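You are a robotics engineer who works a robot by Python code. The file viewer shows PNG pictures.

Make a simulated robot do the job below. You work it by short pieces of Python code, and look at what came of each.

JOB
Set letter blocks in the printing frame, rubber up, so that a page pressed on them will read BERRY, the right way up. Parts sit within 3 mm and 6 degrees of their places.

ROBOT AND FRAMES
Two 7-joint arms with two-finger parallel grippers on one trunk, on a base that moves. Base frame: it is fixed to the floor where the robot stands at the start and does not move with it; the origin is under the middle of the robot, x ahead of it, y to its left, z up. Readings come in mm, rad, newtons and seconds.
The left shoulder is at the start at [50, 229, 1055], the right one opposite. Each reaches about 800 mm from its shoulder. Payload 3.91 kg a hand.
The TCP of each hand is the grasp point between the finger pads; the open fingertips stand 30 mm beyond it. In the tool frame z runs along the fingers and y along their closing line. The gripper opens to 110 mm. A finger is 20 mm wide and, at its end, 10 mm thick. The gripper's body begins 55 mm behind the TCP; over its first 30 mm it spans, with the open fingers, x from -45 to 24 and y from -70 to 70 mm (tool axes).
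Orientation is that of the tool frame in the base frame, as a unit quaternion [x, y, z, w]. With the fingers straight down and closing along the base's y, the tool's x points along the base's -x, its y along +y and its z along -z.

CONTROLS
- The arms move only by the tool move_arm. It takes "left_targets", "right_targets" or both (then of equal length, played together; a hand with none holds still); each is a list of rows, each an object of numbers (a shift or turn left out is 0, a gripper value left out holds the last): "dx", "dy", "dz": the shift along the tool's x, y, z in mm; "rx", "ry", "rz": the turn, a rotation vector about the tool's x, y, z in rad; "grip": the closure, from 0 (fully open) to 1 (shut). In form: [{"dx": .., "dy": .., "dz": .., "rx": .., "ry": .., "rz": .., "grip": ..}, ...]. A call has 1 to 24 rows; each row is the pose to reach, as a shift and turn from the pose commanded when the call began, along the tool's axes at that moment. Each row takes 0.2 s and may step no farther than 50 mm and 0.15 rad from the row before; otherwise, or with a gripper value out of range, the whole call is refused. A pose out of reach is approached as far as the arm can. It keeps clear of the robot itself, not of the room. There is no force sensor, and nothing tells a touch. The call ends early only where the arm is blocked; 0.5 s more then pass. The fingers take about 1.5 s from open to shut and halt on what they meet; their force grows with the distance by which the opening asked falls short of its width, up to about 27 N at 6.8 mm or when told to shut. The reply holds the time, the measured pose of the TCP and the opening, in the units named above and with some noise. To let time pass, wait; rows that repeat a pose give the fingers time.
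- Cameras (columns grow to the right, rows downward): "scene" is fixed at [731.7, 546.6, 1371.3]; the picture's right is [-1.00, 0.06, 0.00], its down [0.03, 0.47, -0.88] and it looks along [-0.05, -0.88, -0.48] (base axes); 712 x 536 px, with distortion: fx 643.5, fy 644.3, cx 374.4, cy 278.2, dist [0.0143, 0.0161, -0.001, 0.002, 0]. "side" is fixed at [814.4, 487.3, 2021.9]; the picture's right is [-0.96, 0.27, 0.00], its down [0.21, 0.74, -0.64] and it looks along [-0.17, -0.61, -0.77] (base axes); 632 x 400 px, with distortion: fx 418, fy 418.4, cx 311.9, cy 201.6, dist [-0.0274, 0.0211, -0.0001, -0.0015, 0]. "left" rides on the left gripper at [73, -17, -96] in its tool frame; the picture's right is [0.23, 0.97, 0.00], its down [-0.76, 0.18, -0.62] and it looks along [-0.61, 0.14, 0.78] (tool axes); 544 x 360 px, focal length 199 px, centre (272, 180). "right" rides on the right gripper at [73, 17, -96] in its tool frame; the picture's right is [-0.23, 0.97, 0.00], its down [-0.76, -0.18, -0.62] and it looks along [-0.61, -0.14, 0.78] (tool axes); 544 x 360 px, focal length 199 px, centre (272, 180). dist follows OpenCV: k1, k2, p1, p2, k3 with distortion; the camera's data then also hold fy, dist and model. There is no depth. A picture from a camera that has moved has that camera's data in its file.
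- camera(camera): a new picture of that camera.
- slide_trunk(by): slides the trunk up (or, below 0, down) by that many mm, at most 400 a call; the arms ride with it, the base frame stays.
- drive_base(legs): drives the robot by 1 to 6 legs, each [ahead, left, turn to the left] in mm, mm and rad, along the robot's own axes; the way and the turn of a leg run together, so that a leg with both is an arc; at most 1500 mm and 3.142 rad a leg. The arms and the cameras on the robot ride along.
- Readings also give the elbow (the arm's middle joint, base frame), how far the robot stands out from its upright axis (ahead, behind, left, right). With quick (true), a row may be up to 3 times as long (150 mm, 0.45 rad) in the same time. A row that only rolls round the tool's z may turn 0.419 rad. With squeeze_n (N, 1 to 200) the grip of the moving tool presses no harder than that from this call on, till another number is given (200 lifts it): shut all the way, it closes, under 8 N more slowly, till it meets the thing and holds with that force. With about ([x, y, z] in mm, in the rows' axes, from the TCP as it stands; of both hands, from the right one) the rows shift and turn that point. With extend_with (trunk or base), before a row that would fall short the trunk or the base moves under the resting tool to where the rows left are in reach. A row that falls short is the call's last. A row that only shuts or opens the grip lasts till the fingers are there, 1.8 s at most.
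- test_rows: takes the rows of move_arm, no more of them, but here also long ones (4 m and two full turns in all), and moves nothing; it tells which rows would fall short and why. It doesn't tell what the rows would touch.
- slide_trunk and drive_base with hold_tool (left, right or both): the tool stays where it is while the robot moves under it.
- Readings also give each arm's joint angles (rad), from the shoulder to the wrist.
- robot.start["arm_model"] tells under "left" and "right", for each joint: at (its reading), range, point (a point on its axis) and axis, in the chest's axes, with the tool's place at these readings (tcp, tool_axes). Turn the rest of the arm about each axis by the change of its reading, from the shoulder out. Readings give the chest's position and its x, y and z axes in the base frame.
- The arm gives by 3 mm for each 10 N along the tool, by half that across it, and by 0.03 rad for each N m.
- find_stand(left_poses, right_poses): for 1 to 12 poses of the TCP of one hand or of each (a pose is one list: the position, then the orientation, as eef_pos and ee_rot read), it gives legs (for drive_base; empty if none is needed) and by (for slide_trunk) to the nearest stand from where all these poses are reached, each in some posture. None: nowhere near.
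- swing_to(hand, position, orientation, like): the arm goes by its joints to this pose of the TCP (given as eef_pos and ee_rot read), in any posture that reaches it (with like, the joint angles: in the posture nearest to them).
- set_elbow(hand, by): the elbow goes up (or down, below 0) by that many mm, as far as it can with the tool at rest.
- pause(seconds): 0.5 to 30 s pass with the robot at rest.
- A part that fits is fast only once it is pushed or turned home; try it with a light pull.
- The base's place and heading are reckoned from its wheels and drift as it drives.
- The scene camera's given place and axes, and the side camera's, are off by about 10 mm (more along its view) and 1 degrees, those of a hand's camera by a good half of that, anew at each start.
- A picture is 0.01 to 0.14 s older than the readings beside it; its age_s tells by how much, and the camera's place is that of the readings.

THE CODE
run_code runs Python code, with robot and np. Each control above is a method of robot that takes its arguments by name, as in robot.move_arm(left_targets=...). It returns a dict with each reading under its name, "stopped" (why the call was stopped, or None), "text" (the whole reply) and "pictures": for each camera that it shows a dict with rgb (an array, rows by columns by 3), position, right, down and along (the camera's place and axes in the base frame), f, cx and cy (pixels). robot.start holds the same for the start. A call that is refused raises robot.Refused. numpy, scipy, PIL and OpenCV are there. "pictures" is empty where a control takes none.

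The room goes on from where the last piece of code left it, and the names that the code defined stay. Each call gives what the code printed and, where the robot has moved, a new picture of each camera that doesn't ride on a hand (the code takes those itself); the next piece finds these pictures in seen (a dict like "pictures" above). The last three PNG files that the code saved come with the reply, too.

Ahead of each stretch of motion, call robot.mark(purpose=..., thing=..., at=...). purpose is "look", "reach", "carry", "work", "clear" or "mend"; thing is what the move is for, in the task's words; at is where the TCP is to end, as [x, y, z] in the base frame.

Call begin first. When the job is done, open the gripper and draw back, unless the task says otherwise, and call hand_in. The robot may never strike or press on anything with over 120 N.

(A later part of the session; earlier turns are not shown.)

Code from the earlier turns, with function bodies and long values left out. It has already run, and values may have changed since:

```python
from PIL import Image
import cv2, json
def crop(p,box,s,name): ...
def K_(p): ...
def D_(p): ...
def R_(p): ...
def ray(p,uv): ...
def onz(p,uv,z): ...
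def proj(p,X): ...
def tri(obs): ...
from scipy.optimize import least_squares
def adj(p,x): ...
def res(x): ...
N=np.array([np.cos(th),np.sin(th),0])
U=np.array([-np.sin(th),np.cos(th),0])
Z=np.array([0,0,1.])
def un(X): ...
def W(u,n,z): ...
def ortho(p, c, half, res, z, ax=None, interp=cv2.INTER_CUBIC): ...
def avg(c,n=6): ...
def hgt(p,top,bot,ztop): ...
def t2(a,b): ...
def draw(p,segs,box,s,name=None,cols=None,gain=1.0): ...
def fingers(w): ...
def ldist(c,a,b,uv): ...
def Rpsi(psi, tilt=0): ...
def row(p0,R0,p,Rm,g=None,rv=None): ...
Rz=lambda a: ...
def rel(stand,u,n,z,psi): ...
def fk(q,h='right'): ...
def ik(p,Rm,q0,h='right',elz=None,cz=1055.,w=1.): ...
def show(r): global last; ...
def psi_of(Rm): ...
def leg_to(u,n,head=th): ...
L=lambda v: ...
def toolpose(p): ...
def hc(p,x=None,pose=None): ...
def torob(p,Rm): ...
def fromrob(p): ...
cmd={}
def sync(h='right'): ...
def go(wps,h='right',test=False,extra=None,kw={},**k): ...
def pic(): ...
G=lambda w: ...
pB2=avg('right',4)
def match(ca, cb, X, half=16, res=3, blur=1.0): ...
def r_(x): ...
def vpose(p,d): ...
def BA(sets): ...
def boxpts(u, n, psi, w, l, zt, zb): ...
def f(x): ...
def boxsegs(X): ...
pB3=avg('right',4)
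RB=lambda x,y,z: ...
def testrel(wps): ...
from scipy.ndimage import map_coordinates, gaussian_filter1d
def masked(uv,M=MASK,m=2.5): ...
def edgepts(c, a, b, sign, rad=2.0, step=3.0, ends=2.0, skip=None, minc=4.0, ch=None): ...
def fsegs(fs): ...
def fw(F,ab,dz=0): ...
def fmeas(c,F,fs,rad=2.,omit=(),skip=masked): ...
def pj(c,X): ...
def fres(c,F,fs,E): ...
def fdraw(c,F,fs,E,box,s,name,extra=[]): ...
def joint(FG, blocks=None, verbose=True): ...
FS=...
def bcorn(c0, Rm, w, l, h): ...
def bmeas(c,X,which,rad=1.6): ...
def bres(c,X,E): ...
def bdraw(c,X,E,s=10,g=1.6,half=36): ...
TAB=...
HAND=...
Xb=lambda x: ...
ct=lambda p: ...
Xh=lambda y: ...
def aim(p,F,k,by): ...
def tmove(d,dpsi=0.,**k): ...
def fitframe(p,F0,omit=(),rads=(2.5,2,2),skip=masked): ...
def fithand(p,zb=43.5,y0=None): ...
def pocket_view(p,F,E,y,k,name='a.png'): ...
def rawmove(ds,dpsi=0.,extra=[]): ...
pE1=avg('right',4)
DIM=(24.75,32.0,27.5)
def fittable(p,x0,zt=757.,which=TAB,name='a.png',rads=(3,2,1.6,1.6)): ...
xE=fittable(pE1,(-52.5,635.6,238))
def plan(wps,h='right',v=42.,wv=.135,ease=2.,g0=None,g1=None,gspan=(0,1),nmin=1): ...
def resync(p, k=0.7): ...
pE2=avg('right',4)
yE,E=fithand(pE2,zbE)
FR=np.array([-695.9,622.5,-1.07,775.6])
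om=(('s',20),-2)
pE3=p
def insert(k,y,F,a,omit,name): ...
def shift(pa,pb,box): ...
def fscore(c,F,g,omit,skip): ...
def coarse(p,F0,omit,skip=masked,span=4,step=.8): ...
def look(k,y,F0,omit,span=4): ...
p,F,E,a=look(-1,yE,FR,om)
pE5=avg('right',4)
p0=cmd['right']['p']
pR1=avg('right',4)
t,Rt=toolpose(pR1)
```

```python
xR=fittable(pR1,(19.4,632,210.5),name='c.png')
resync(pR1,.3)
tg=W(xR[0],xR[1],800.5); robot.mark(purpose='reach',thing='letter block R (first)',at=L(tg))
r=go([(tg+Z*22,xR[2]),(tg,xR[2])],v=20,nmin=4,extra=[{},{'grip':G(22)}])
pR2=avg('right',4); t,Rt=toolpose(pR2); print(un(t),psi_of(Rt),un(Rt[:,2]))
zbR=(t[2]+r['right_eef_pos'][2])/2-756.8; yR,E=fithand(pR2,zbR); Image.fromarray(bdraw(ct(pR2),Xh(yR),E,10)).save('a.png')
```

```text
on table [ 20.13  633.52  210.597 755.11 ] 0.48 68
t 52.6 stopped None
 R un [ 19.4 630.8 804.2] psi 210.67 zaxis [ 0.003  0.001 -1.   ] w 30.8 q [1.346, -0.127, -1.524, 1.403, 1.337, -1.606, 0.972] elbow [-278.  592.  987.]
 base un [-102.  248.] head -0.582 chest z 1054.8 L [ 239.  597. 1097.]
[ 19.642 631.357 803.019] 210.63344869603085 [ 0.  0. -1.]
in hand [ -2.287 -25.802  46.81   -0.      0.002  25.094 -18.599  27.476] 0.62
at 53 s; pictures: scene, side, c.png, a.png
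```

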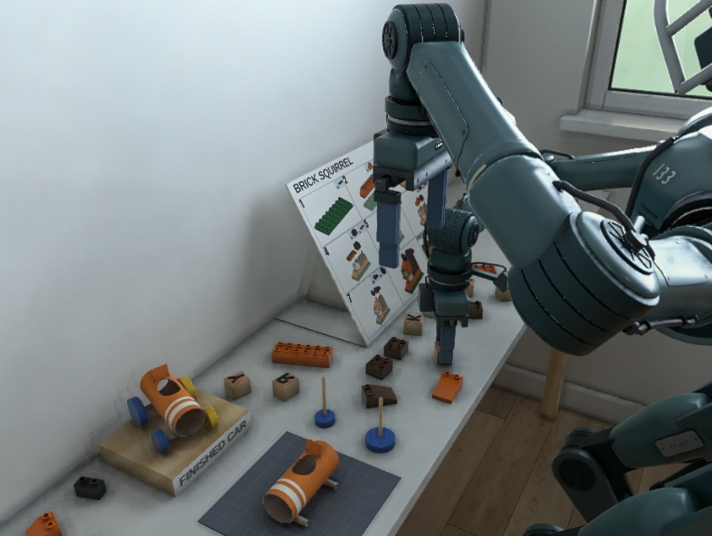

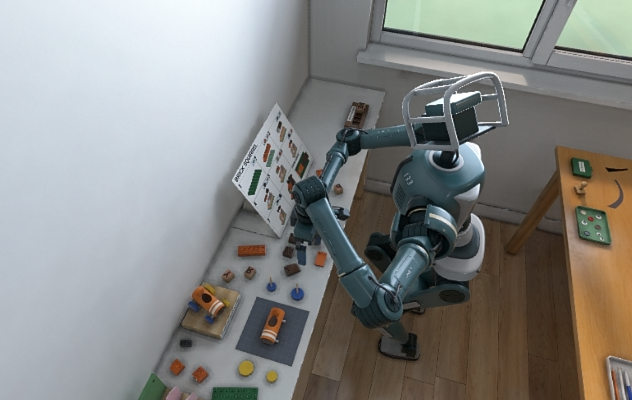

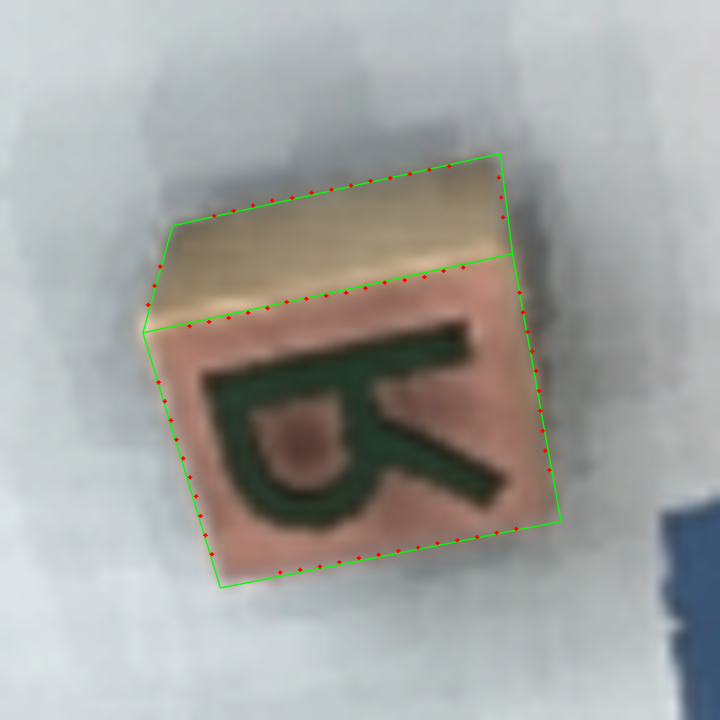

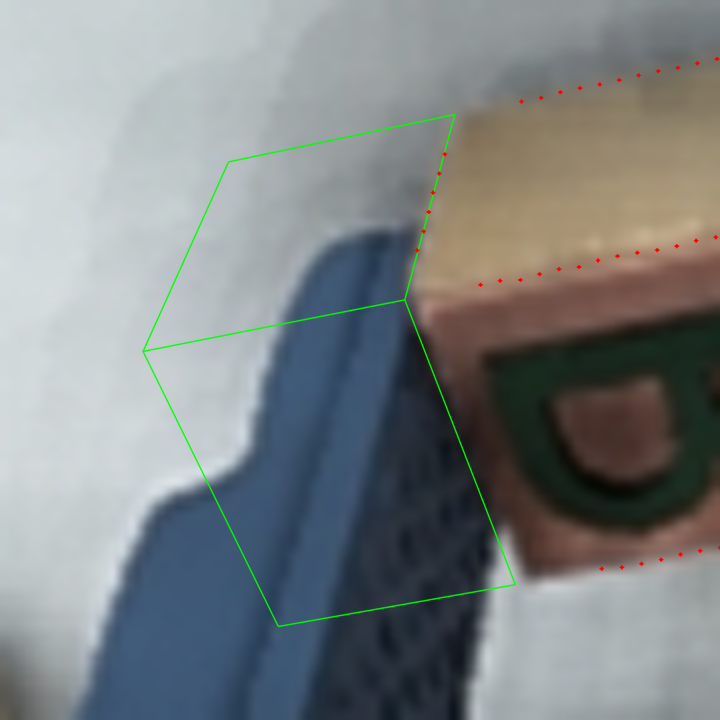

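```python
def fithand2(p,x0,zb,sz=5.,which=HAND,pitch=.001):
    y=np.r_[x0,.1,zb,0,0]; full=lambda y:np.r_[y,24.85,32.05,27.4]
    for rad in(3,2,1.6,1.6):
        E=bmeas(ct(p),Xh(full(y)),which,rad)
        s=least_squares(lambda y:np.r_[bres(ct(p),Xh(full(y)),E)/.4,(y[2]-zb)/sz,y[3]/pitch,(y[1]-.1)/.3,y[4]/.01],y,loss='soft_l1'); y=s.x
    print('in hand',y,round(np.std(s.fun),2),len(s.fun)); return full(y),E
for p,x0,z in((pB3,0,43.5),(pE2,-1,43.7),(pR2,-2,46.8)): yR,E=fithand2(p,x0,z)
Image.fromarray(bdraw(ct(pR2),Xh(yR),E,10)).save('a.png')
for p,x0 in((pB2,(470.3,822.5,276.4)),(pE1,xE[:3]),(pR1,xR[:3])):
    c=hc(p); x=np.array(list(x0)+[756.]); Xt=lambda x:bcorn(W(x[0],x[1],x[3]),Rpsi(x[2]),*DIM)
    for rad in(2,1.6,1.6):
        E=bmeas(c,Xt(x),TAB,rad); x=least_squares(lambda x:bres(c,Xt(x),E)/.6,x,loss='soft_l1').x
    print(x)
```

```text
in hand [ 0.118  0.213 43.092 -0.     0.001] 0.43 68
in hand [-1.059  0.119 43.564  0.    -0.003] 0.33 67
in hand [-1.723 -0.138 45.761 -0.     0.002] 0.39 66
[470.175 822.069 276.379 756.584]
[-51.376 636.105 239.072 755.563]
[ 20.224 633.937 210.48  754.006]
at 53 s; pictures: a.png
```

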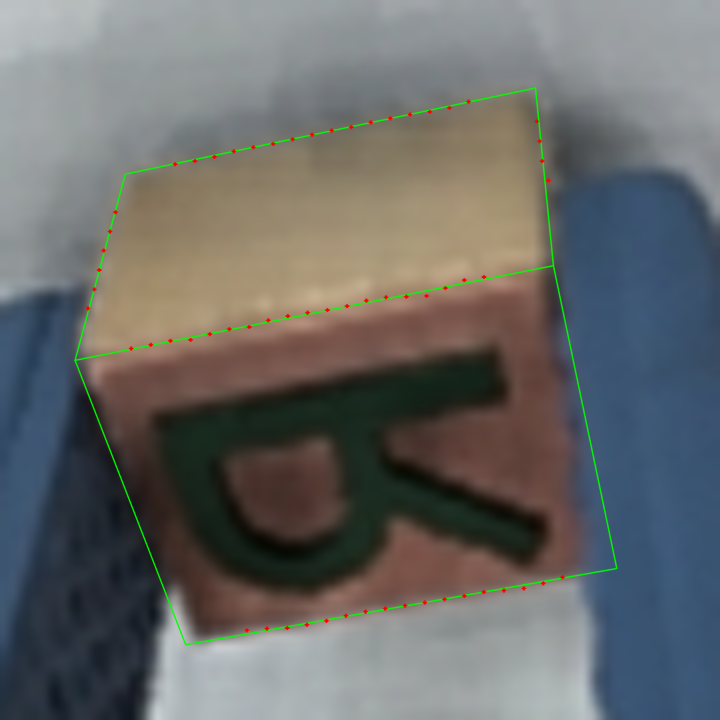

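```python
yR=np.r_[-1.97,0.0,46.3,0,0,24.85,32.05,27.4]
resync(pR2,.3)
tg=fw(FR,(-2.,0),36.3); robot.mark(purpose='carry',thing='letter block R (first)',at=L(tg))
p0=cmd['right']['p']
r=go([(p0+Z*36,212),(W(-45,632,872),216),(tg+U*60+Z*56,264),(tg+Z*34,268.9)],wv=.147,v=46,ease=1.5,extra=[{}])
def occl(p,F,ks):
    c=hc(p); H=[]
    for k in ks:
        X=bcorn(fw(F,(30*k,0),-10),Rpsi(90+F[2]),27,34,31); X[4:,2]=F[3]; H.append(cv2.convexHull(pj(c,X).astype(np.float32)))
    return lambda uv: masked(uv) or any(masked(uv,h,2.) for h in H)
def look(k,y,F0,filled,span=4,omit=()):
    p=avg('right',4); t,Rt=toolpose(p); print('tool',un(t),round(psi_of(Rt),2),un(Rt[:,2]))
    omit=tuple(filled)+tuple(omit)
    F0,sc_=coarse(p,F0,omit,skip=occl(p,F0,filled),span=span); F,E=fitframe(p,F0,omit=omit,skip=occl(p,F0,filled)); a=aim(p,F,k,y); print('aim',a,'score',round(sc_,2)); return p,F,E,a
def pocket_view(p,F,E,y,k,name='a.png'):
    t,Rt=toolpose(p); X=Xh(y)@Rt.T+t; Xd=X[4:].copy(); Xd[:,2]=F[3]
    fdraw(hc(p),F,FS,E,(140,0,370,220),5,name,extra=[(Xd[i],Xd[(i+1)%4]) for i in range(4)])
p,F,E,a=look(0,yR,FR,(-2,-1),span=6); pocket_view(p,F,E,yR,0); pR3=p; print('letter',shift(pR2,p,(242,158,282,176)))
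```

```text
t 56.9 stopped None
 R un [-698.2  625.   841.9] psi 269.06 zaxis [ 0.004 -0.003 -1.   ] w 30.8 q [1.182, 1.499, -1.227, 1.391, 1.555, -1.525, -1.684] elbow [-643.  331. 1048.]
 base un [-102.  248.] head -0.582 chest z 1056.9 L [ 239.  597. 1097.]
tool [-699.283  625.112  843.563] 269.2 [ 0.004 -0.001 -1.   ]
frame [-696.8    622.117   -0.949  777.261] rms 0.26 125
aim (array([-0.213,  2.947, 20.015]), np.float64(-0.14946206717343102)) score 0.31
letter (0.0, -0.125, 0.83)
at 57 s; pictures: scene, side, a.png
```

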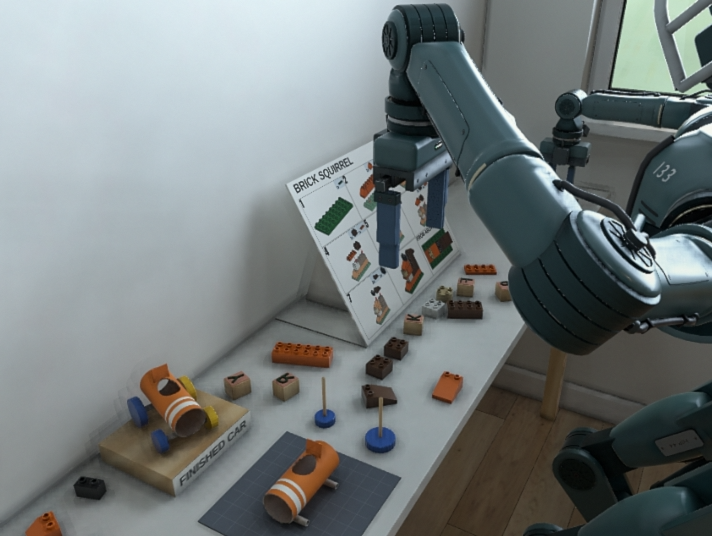

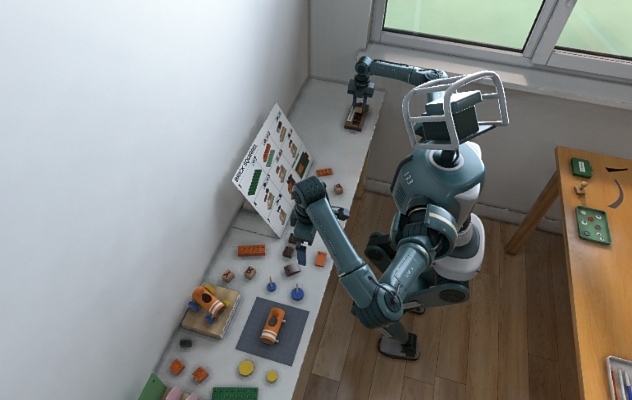

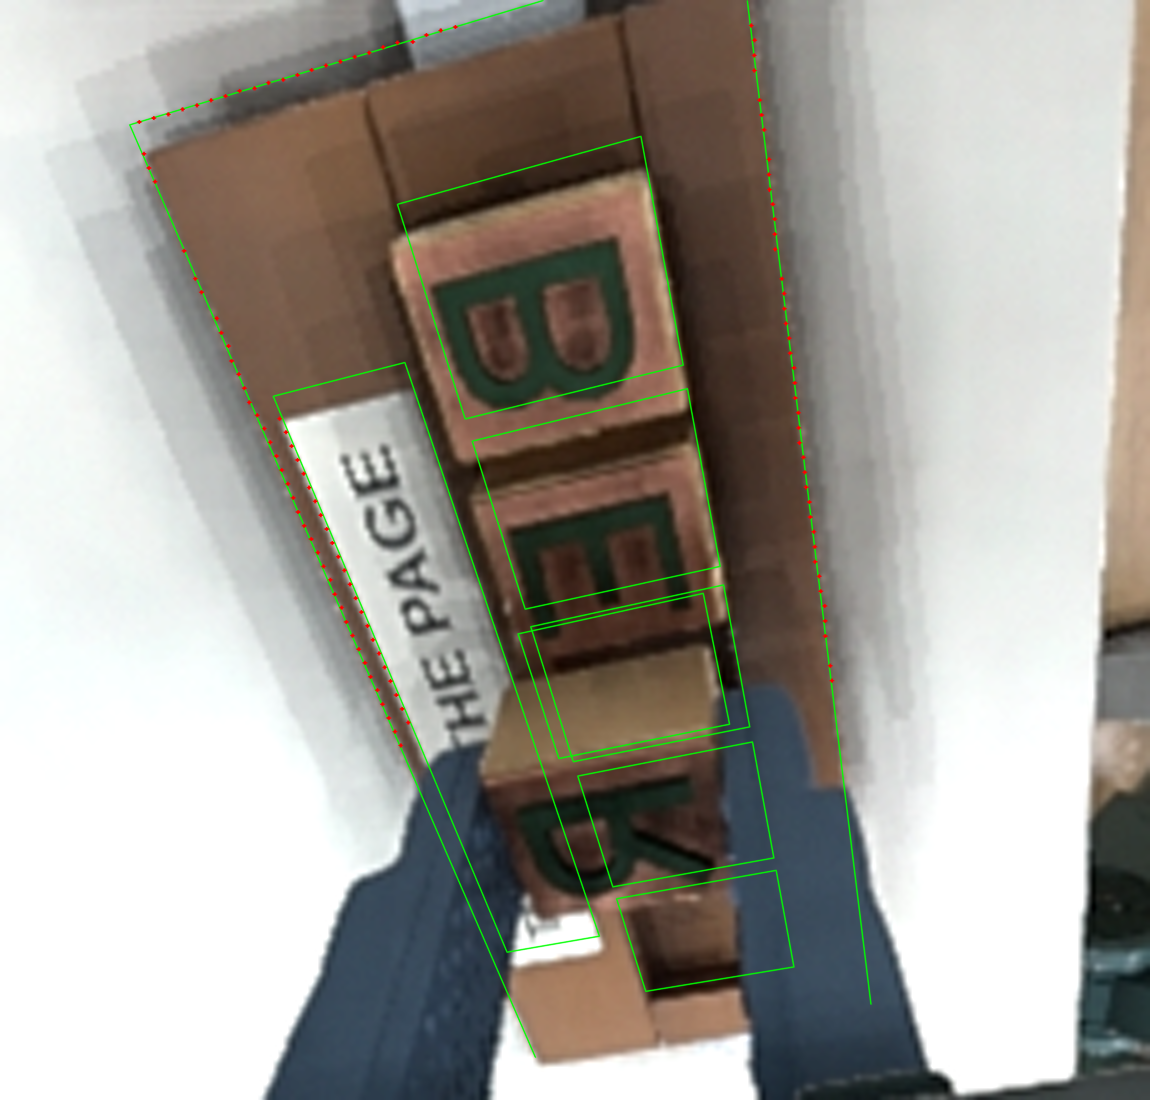

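```python
WIN=np.array([(246,187),(286,180),(289,213),(240,221)],np.float32)
def fsegs(fs):
    p,d,Ls,lo,hi,Lo,b0,b1,a0,a1=fs; S=[]
    for k in range(-2,3):
        x0,x1=k*p-(p-d)/2,k*p+(p-d)/2; h=Ls/2
        S+=[((x1,h),(x0,h),1,k),((x0,h),(x0,-h),1,k),((x0,-h),(x1,-h),1,k),((x1,-h),(x1,h),1,k)]
    S+=[((Lo,hi),(-Lo,hi),1,9),((-Lo,hi),(-Lo,lo),1,9),((-Lo,lo),(Lo,lo),1,8)]
    S+=[((a1,b1),(a0,b1),-1,7),((a0,b1),(a0,b0),-1,7),((a0,b0),(a1,b0),-1,7),((a1,b0),(a1,b1),-1,7)]
    S+=[((Lo,lo),(Lo,hi),1,9)]
    return S
def fmeas(c,F,fs,rad=2.,omit=(),skip=masked):
    E=[]
    for i,(a,b,sg,k) in enumerate(fsegs(fs)):
        if k in omit or ('s',i) in omit: continue
        A,B=fw(F,a),fw(F,b)
        if k>=8 and np.cross(Z,B-A)@(c['position']-A)>0: continue   # its side face shows: no outline
        pts=edgepts(c,A,B,sg,rad=rad if k>=7 else min(rad,1.6),skip=skip,minc=2.,ch=[-.5,.5,1] if k>=8 else None,step=2.)
        if pts: E.append((i,np.array(pts)))
    return E
def occl(p,F,ks):
    c=hc(p); H=[]
    for k in ks:
        X=bcorn(fw(F,(30*k,0),-10),Rpsi(90+F[2]),26,33,28); X[4:,2]=F[3]; H.append(cv2.convexHull(pj(c,X).astype(np.float32)))
    return lambda uv: (masked(uv) and cv2.pointPolygonTest(WIN,(float(uv[0]),float(uv[1])),True)<1.5) or any(masked(uv,h,1.5) for h in H)
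F,E=fitframe(p,[-693.5,622.2,-1.05,776.5],omit=(-2,-1),skip=occl(p,F+[3,0,0,0],(-2,-1)),rads=(2.5,2,1.5,1.5)); a=aim(p,F,0,yR); print(a); pocket_view(p,F,E,yR,0)
for i,pts in E: print(i,len(pts),np.round(np.mean(fres(hc(p),F,FS,[(i,pts)])),2),end=' | ')
```

```text
frame [-693.561  622.173   -1.01   777.54 ] rms 0.35 290
(array([-3.454,  2.936, 19.748]), np.float64(-0.2102789302254564))
16 8 0.08 | 19 7 -0.02 | 20 68 -0.21 | 21 41 -0.02 | 22 67 0.02 | 23 33 0.23 | 24 12 -0.35 | 25 28 -0.13 | 26 7 0.21 | 27 19 -0.08 |
at 57 s; pictures: a.png
```

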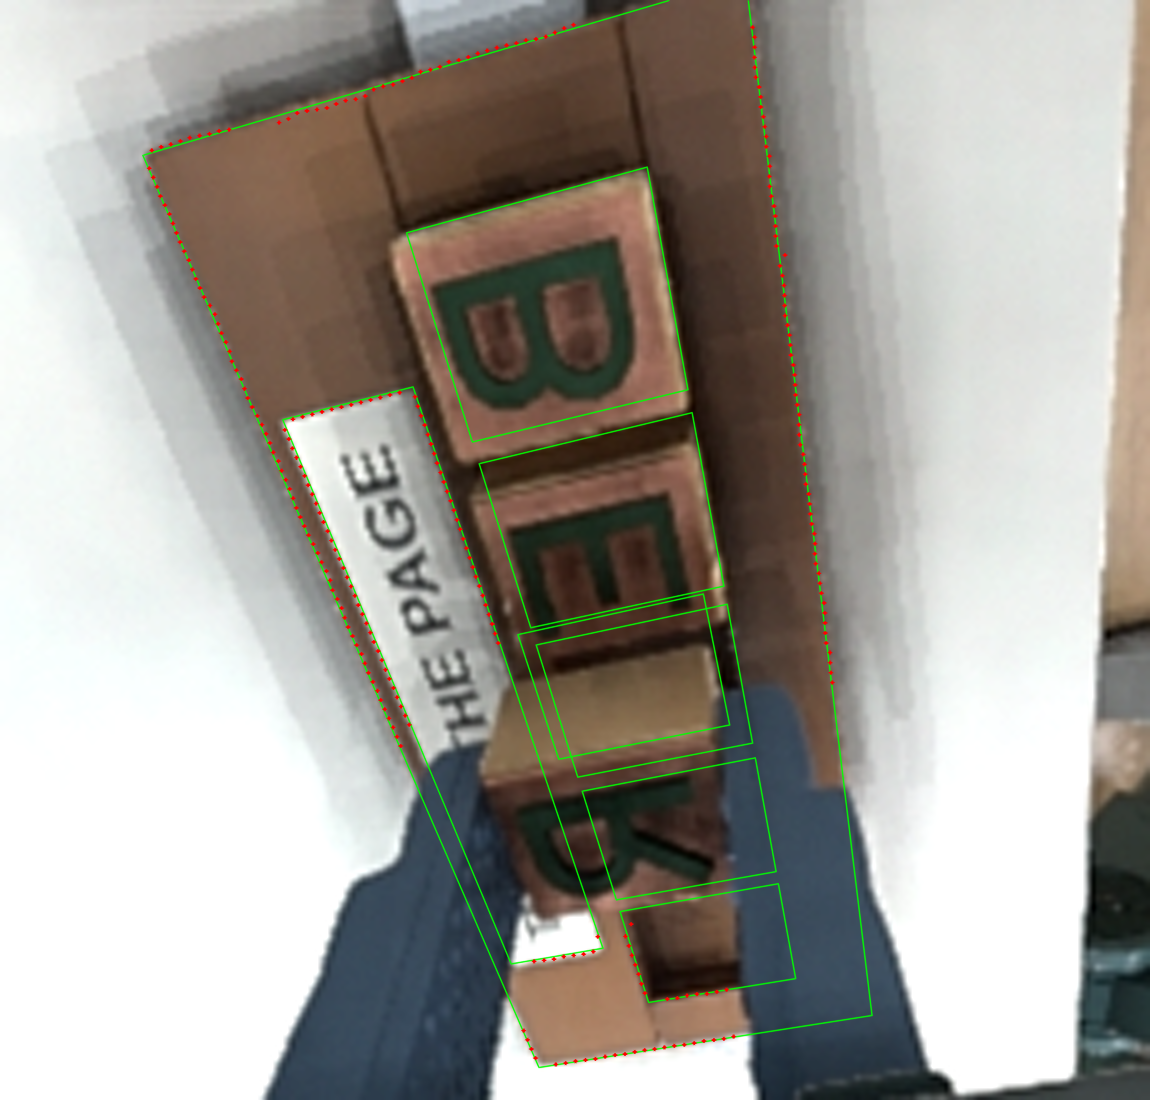

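```python
def coarse(p,F0,omit,skip=masked,span=4,step=.8):
    c=hc(p); im=c['rgb'].astype(float); g=np.log(im.mean(2)+8); g2=cv2.GaussianBlur((im[...,2]-im[...,0])/(im.mean(2)+10),(0,0),.7)*2
    A=[];B=[];sg=[];kk=[];wt=[]
    for i,(a,b,s_,k) in enumerate(fsegs(FS)):
        if k in omit or ('s',i) in omit: continue
        if k>=8 and np.cross(Z,fw(F0,b)-fw(F0,a))@(c['position']-fw(F0,a))>0: continue
        a=np.array(a,float);b=np.array(b,float); n=max(2,int(np.linalg.norm(b-a)/2.5)); d=(b-a)/np.linalg.norm(b-a); lf=np.array([d[1],-d[0]])
        for t in np.linspace(.05,.95,n): A.append(a+(b-a)*t+lf*.9); B.append(a+(b-a)*t-lf*.9); sg.append(s_); kk.append(k>=8)
    A,B,sg,kk=map(np.array,(A,B,sg,kk))
    def P_(ab,F): return pj(c,W(F[0],F[1],F[3])+(np.outer(ab[:,0],U)+np.outer(ab[:,1],N))@Rz(np.radians(F[2])).T)
    ok=np.array([8<u[0]<536 and 8<u[1]<352 and not skip(u) for u in P_(A,F0)]); A,B,sg,kk=A[ok],B[ok],sg[ok],kk[ok]
    def sc(F):
        a,b=(P_(A,F)-.5).T[::-1],(P_(B,F)-.5).T[::-1]; m=lambda g,u:map_coordinates(g,u,order=1,mode='nearest')
        return np.mean(np.clip(np.where(kk,m(g2,a)-m(g2,b),m(g,a)-m(g,b))*sg,-.6,.6))
    best=max((sc(np.array(F0)+[du,dn,0,dz]),du,dn,dz) for du in np.arange(-span,span+.1,step) for dn in np.arange(-span,span+.1,step) for dz in(-2,0,2))
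    return np.array(F0)+[best[1],best[2],0,best[3]],best[0]
print(coarse(p,FR,(-2,-1),occl(p,FR,(-2,-1)),6))
rawmove([(-2,1.6,2),(-3.2,2.8,8),(-3.2,2.8,14),(-3.2,2.8,16.5)],-.2,extra=[{}])
p,F,E,a=look(0,yR,F,(-2,-1)); pocket_view(p,F,E,yR,0); print('letter',shift(pR3,p,(242,158,282,176)))
```

```text
(array([-693.9 ,  622.1 ,   -1.07,  777.6 ]), np.float64(0.4777381904618486))
t 58.0 stopped None
 R un [-695.1  622.1  826.8] psi 268.81 zaxis [ 0.005 -0.004 -1.   ] w 30.8 q [1.148, 1.506, -1.246, 1.414, 1.562, -1.475, -1.662] elbow [-641.  329. 1048.]
 base un [-101.  248.] head -0.582 chest z 1056.9 L [ 239.  597. 1097.]
tool [-694.029  621.049  826.579] 268.71 [ 0.004 -0.002 -1.   ]
frame [-692.54   621.1     -1.173  776.023] rms 0.33 264
aim (array([ 0.698, -0.128,  4.262]), np.float64(0.12034892416949106)) score 0.5
letter (0.0, -0.125, 0.98)
at 58 s; pictures: scene, side, a.png
```

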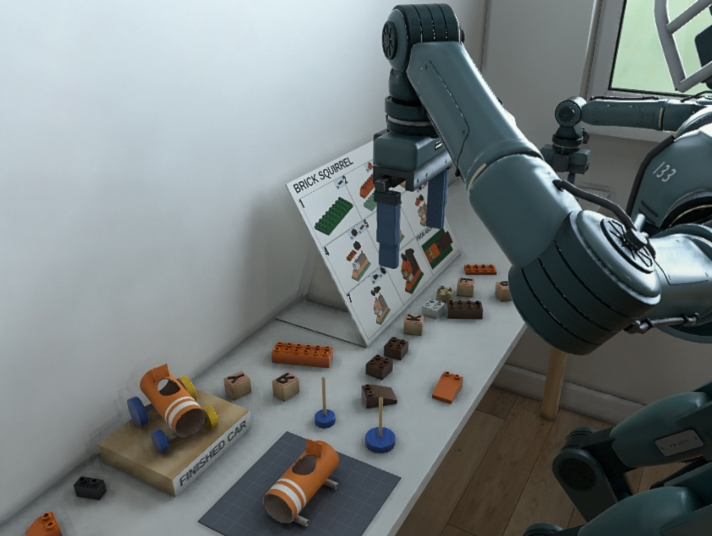

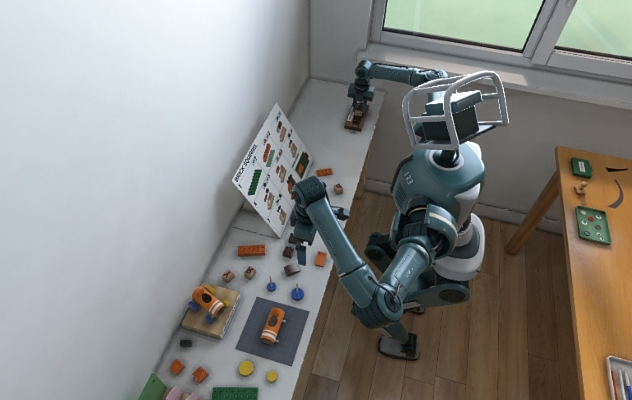

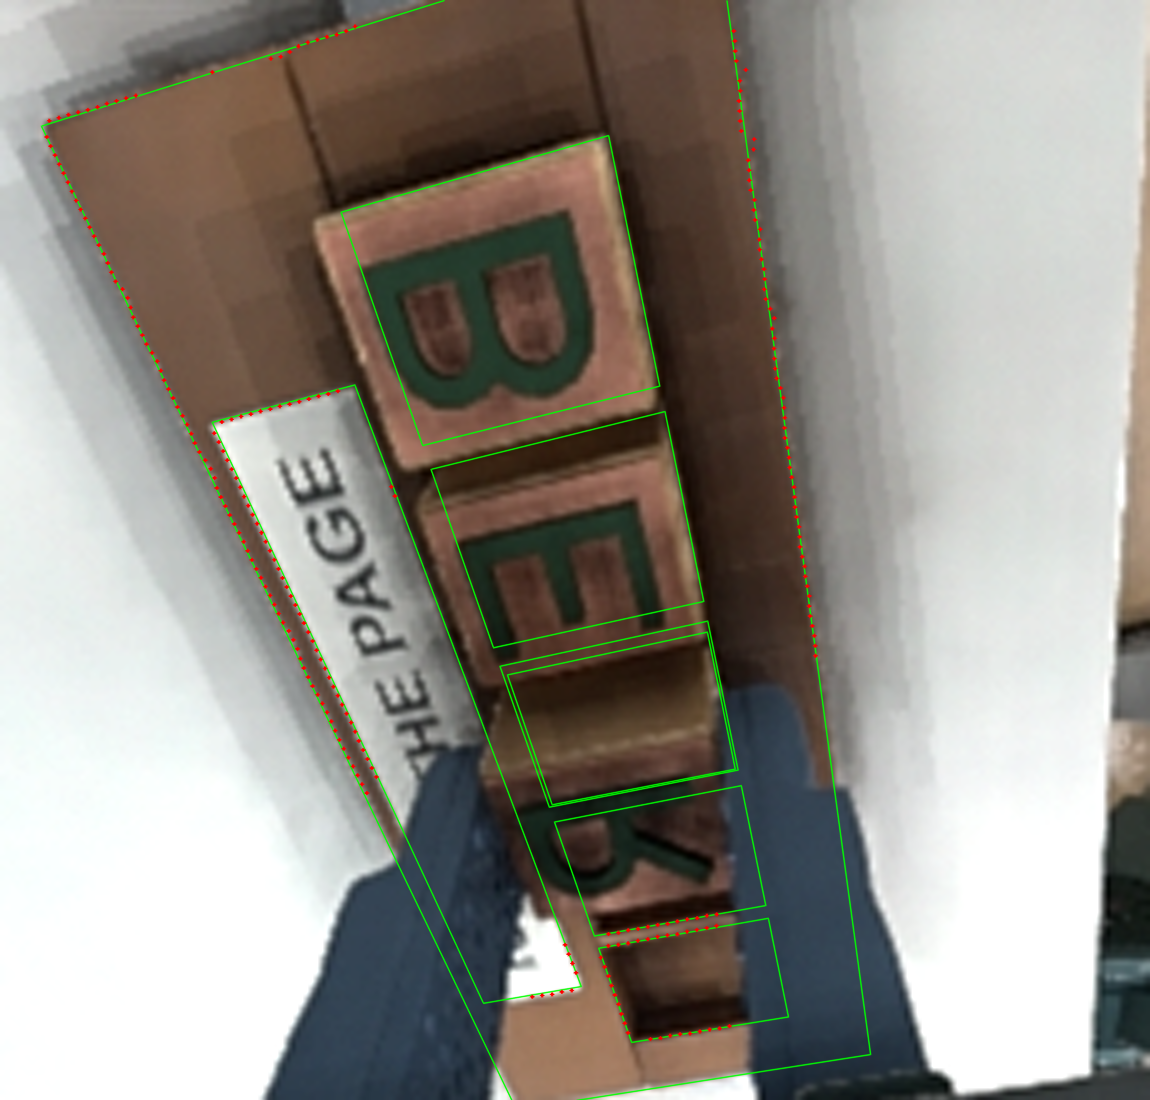

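```python
def insert(k,y,F,a,filled,name):
    (dx,dy,dz),dp=a
    rawmove([(dx,dy,.2*dz),(dx,dy,.7*dz),(dx,dy,dz+2),(dx,dy,dz+5)],dp,extra=[{}])
    p,F,E,a=look(k,y,F,filled)
    if a[0][2]>-2.8:
        pocket_view(p,F,E,y,k,'b.png'); print('NOT IN'); return p,F,a,False
    (dx,dy,dz),dp=a; d=10.6+dz
    rawmove([(.4*dx,.4*dy,.6*d),(.4*dx,.4*dy,d)],extra=[{}])
    p,F,E,a=look(k,y,F,filled)
    if a[0][2]>-8.8:
        pocket_view(p,F,E,y,k,'b.png'); print('NOT DOWN'); return p,F,a,False
    robot.mark(purpose='clear',thing=name,at=L(cmd['right']['p']+Z*60))
    show(robot.move_arm(right_targets=[{'grip':G(50)}]))
    q=avg('right',4); Image.fromarray(np.hstack([draw(hc(u),[],(190,30,330,215),5,None,gain=2.2) for u in(p,q)])).save('b.png')
    return q,F,a,True
pR5,F,a,ok=insert(0,yR,F,a,(-2,-1),'letter block R (first)')
```

```text
t 59.3 stopped None
 R un [-695.   622.5  817.8] psi 268.81 zaxis [ 0.005 -0.004 -1.   ] w 30.8 q [1.131, 1.503, -1.255, 1.407, 1.566, -1.449, -1.665] elbow [-641.  328. 1047.]
 base un [-101.  248.] head -0.582 chest z 1056.9 L [ 239.  597. 1097.]
tool [-694.964  621.901  816.061] 268.78 [ 0.004 -0.002 -1.   ]
frame [-692.84   622.113   -1.143  774.969] rms 0.33 280
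aim (array([ 0.011, -0.261, -5.2  ]), np.float64(0.08175494786422632)) score 0.53
t 60.0 stopped None
 R un [-693.8  623.5  812.1] psi 268.81 zaxis [ 0.005 -0.004 -1.   ] w 30.8 q [1.122, 1.496, -1.26, 1.401, 1.564, -1.435, -1.663] elbow [-641.  333. 1044.]
 base un [-102.  248.] head -0.582 chest z 1056.9 L [ 239.  597. 1097.]
tool [-694.388  622.702  811.371] 268.73 [ 0.003 -0.004 -1.   ]
frame [-692.907  622.156   -1.163  775.996] rms 0.28 280
aim (array([  0.613,   0.451, -10.918]), np.float64(0.10338871999391586)) score 0.52
t 60.8 stopped None
 R un [-693.6  624.   812.1] psi 268.96 zaxis [ 0.006  0.001 -1.   ] w 50.1 q [1.121, 1.499, -1.26, 1.403, 1.567, -1.429, -1.665] elbow [-642.  330. 1048.]
 base un [-101.  248.] head -0.582 chest z 1056.9 L [ 239.  597. 1097.]
at 61 s; pictures: scene, side, b.png
```

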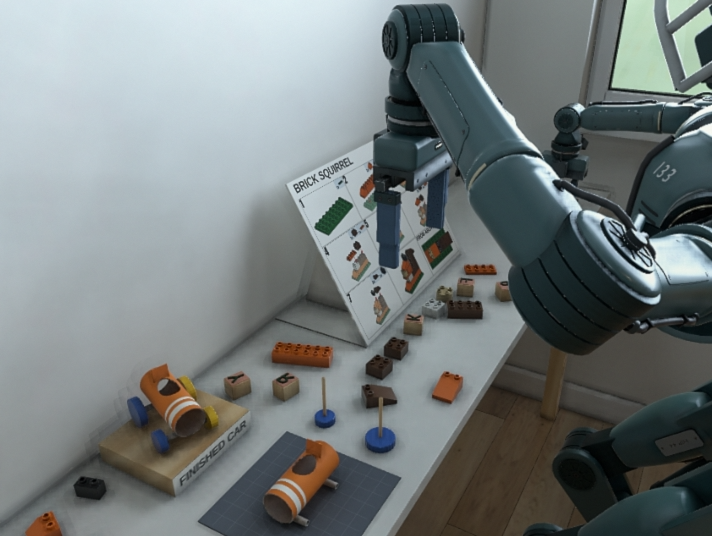

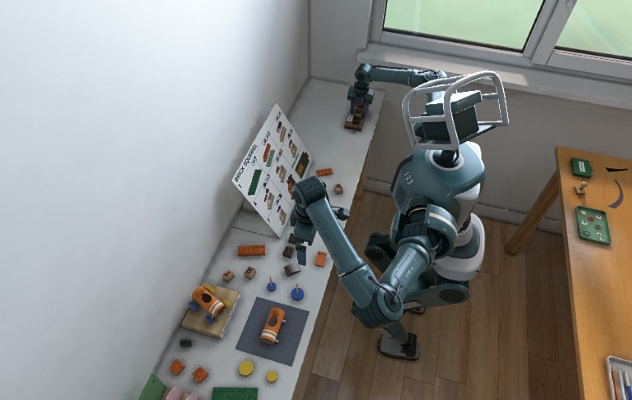

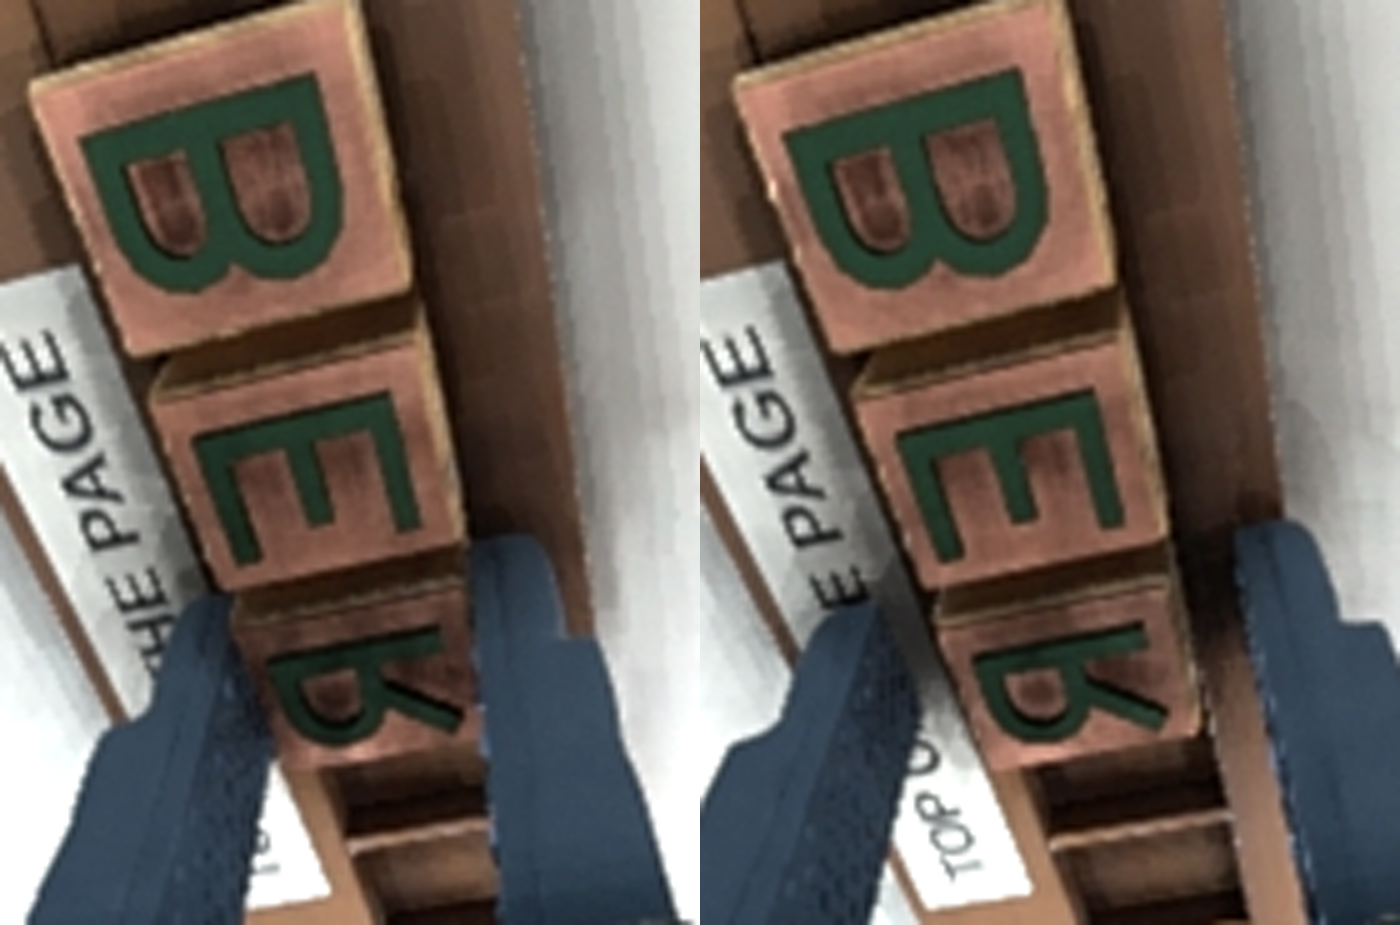

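```python
resync(pR5,.3)
robot.mark(purpose='reach',thing='letter block R (second)',at=L(W(211,811,801)))
p0=cmd['right']['p']
r=go([(p0+Z*36,267),(W(-640,626,885),255),(RB(400,-290,915),190)],wv=.146,v=46,ease=1.5)
if r and not r['stopped']:
    r=robot.drive_base(legs=[[42.,365.,0.]]); show(r); sync()
    pS0=avg('right',4); crop(pS0,(0,0,544,360),2,'a.png')
    Image.fromarray(ortho(hc(pS0),W(150,800,0),(220,180),2.5,784.5)).save('b.png')
```

```text
t 63.7 stopped None
 R un [-397.9  639.5  914. ] psi 190.24 zaxis [-0.002  0.001 -1.   ] w 50.1 q [1.356, 1.129, -1.147, 2.039, 1.588, -1.817, 0.698] elbow [-609.  440. 1029.]
 base un [-102.  248.] head -0.582 chest z 1054.6 L [ 239.  597. 1097.]
t 67.3 stopped None
 R un [-34.1 687.  914.4] psi 190.82 zaxis [ 0.001  0.002 -1.   ] w 50.1 q [1.356, 1.129, -1.147, 2.037, 1.59, -1.817, 0.695] elbow [-245.  489. 1032.]
 base un [255. 289.] head -0.573 chest z 1056.5 L [ 601.  636. 1096.]
at 67 s; pictures: scene, side, a.png, b.png
```

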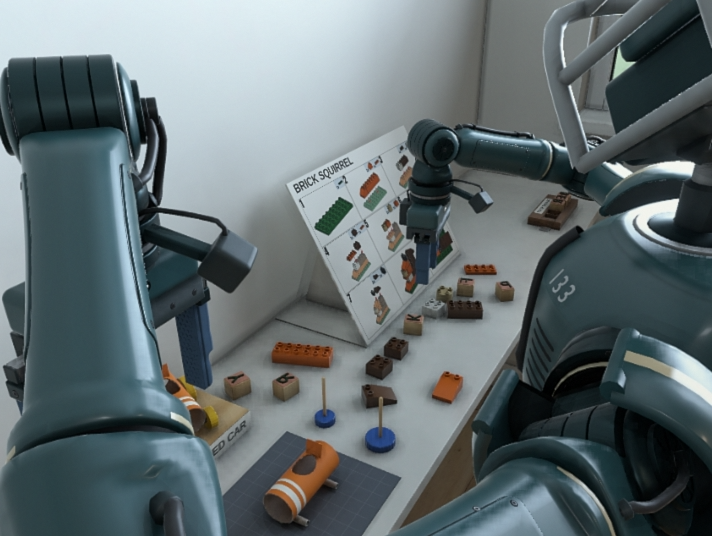

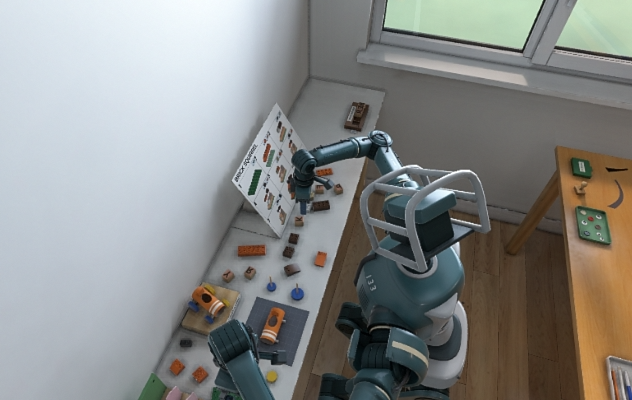

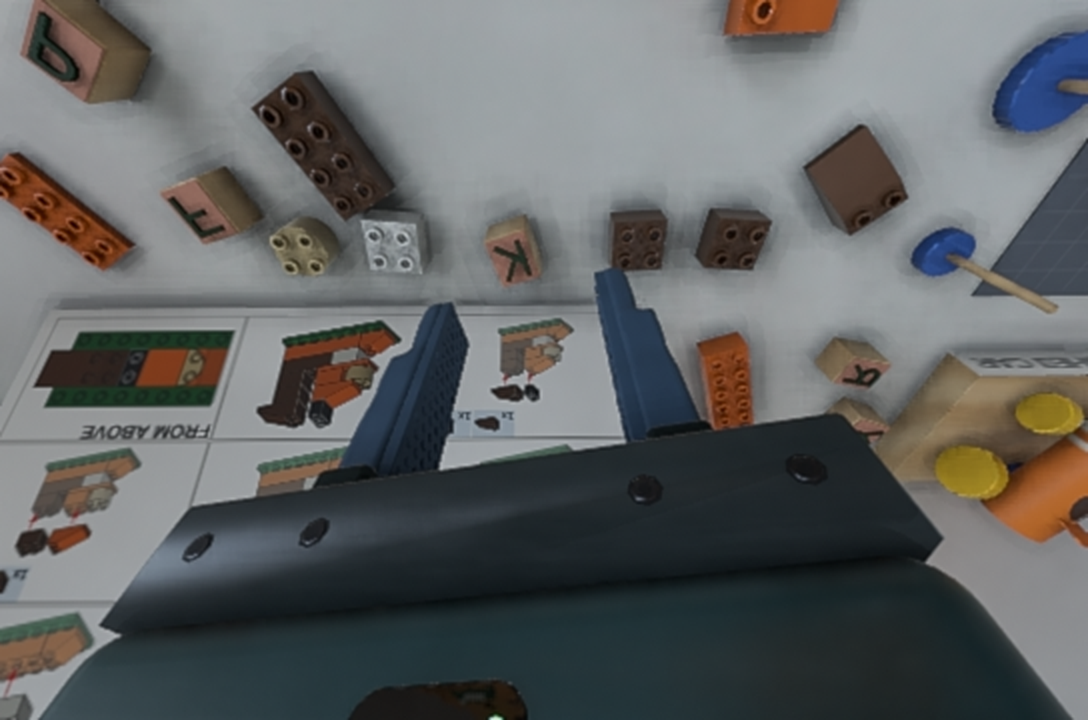

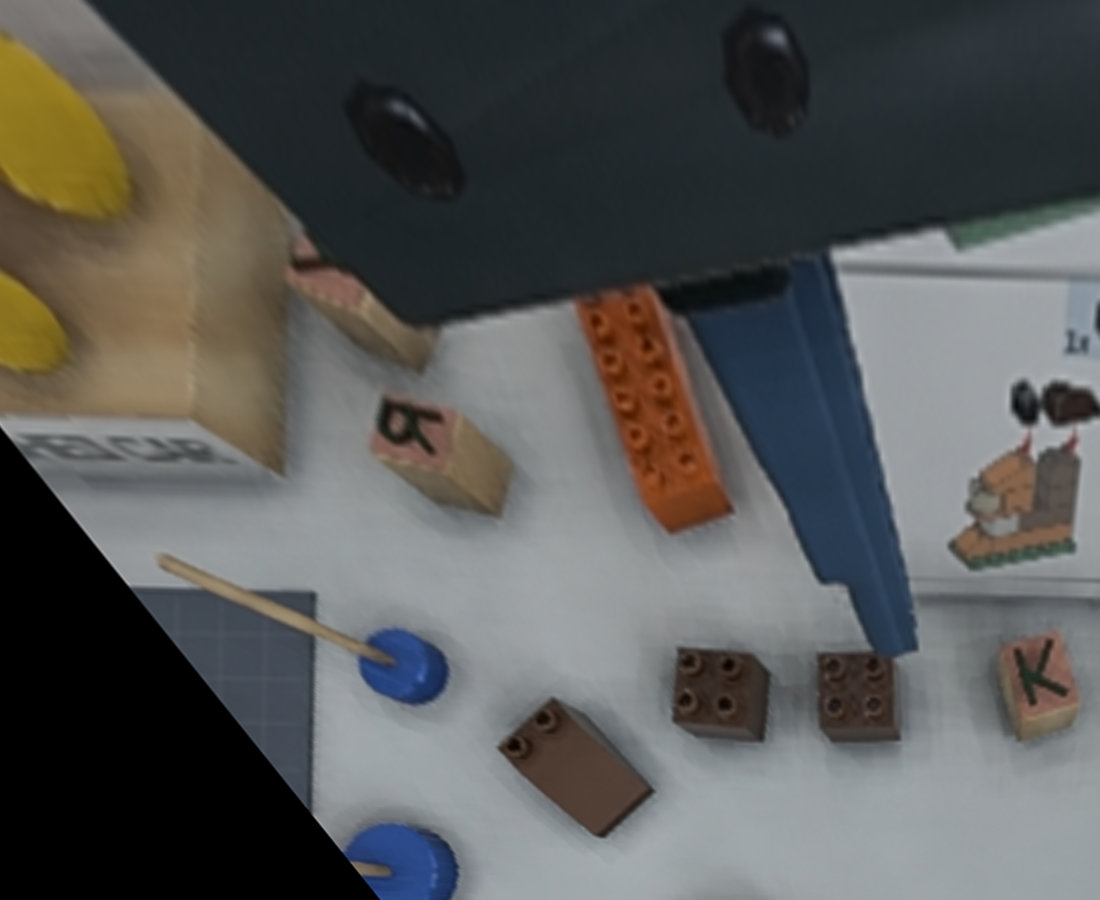

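```python
r=go([(W(130,765,900),174),(W(204,808,853),167)],extra=[{}])
pS1=avg('right',4); t,Rt=toolpose(pS1); print(un(t))
crop(pS1,(0,0,544,360),2,'a.png')
Image.fromarray(ortho(hc(pS1),W(230,850,0),(120,100),4,784.5)).save('b.png')
xS=fittable(pS1,(204,809,167),name='c.png',rads=(4,3,2,1.6,1.6))
```

```text
t 69.5 stopped None
 R un [203.9 805.1 854.8] psi 167.11 zaxis [-0.006 -0.001 -1.   ] w 50.1 q [1.419, 0.286, -1.375, 1.361, 1.393, -1.693, 1.274] elbow [ -41.  644. 1014.]
 base un [254. 289.] head -0.573 chest z 1053.1 L [ 600.  636. 1096.]
[204.201 804.791 852.124]
on table [204.976 806.81  166.604 756.444] 0.34 69
at 69 s; pictures: scene, side, a.png, b.png, c.png
```

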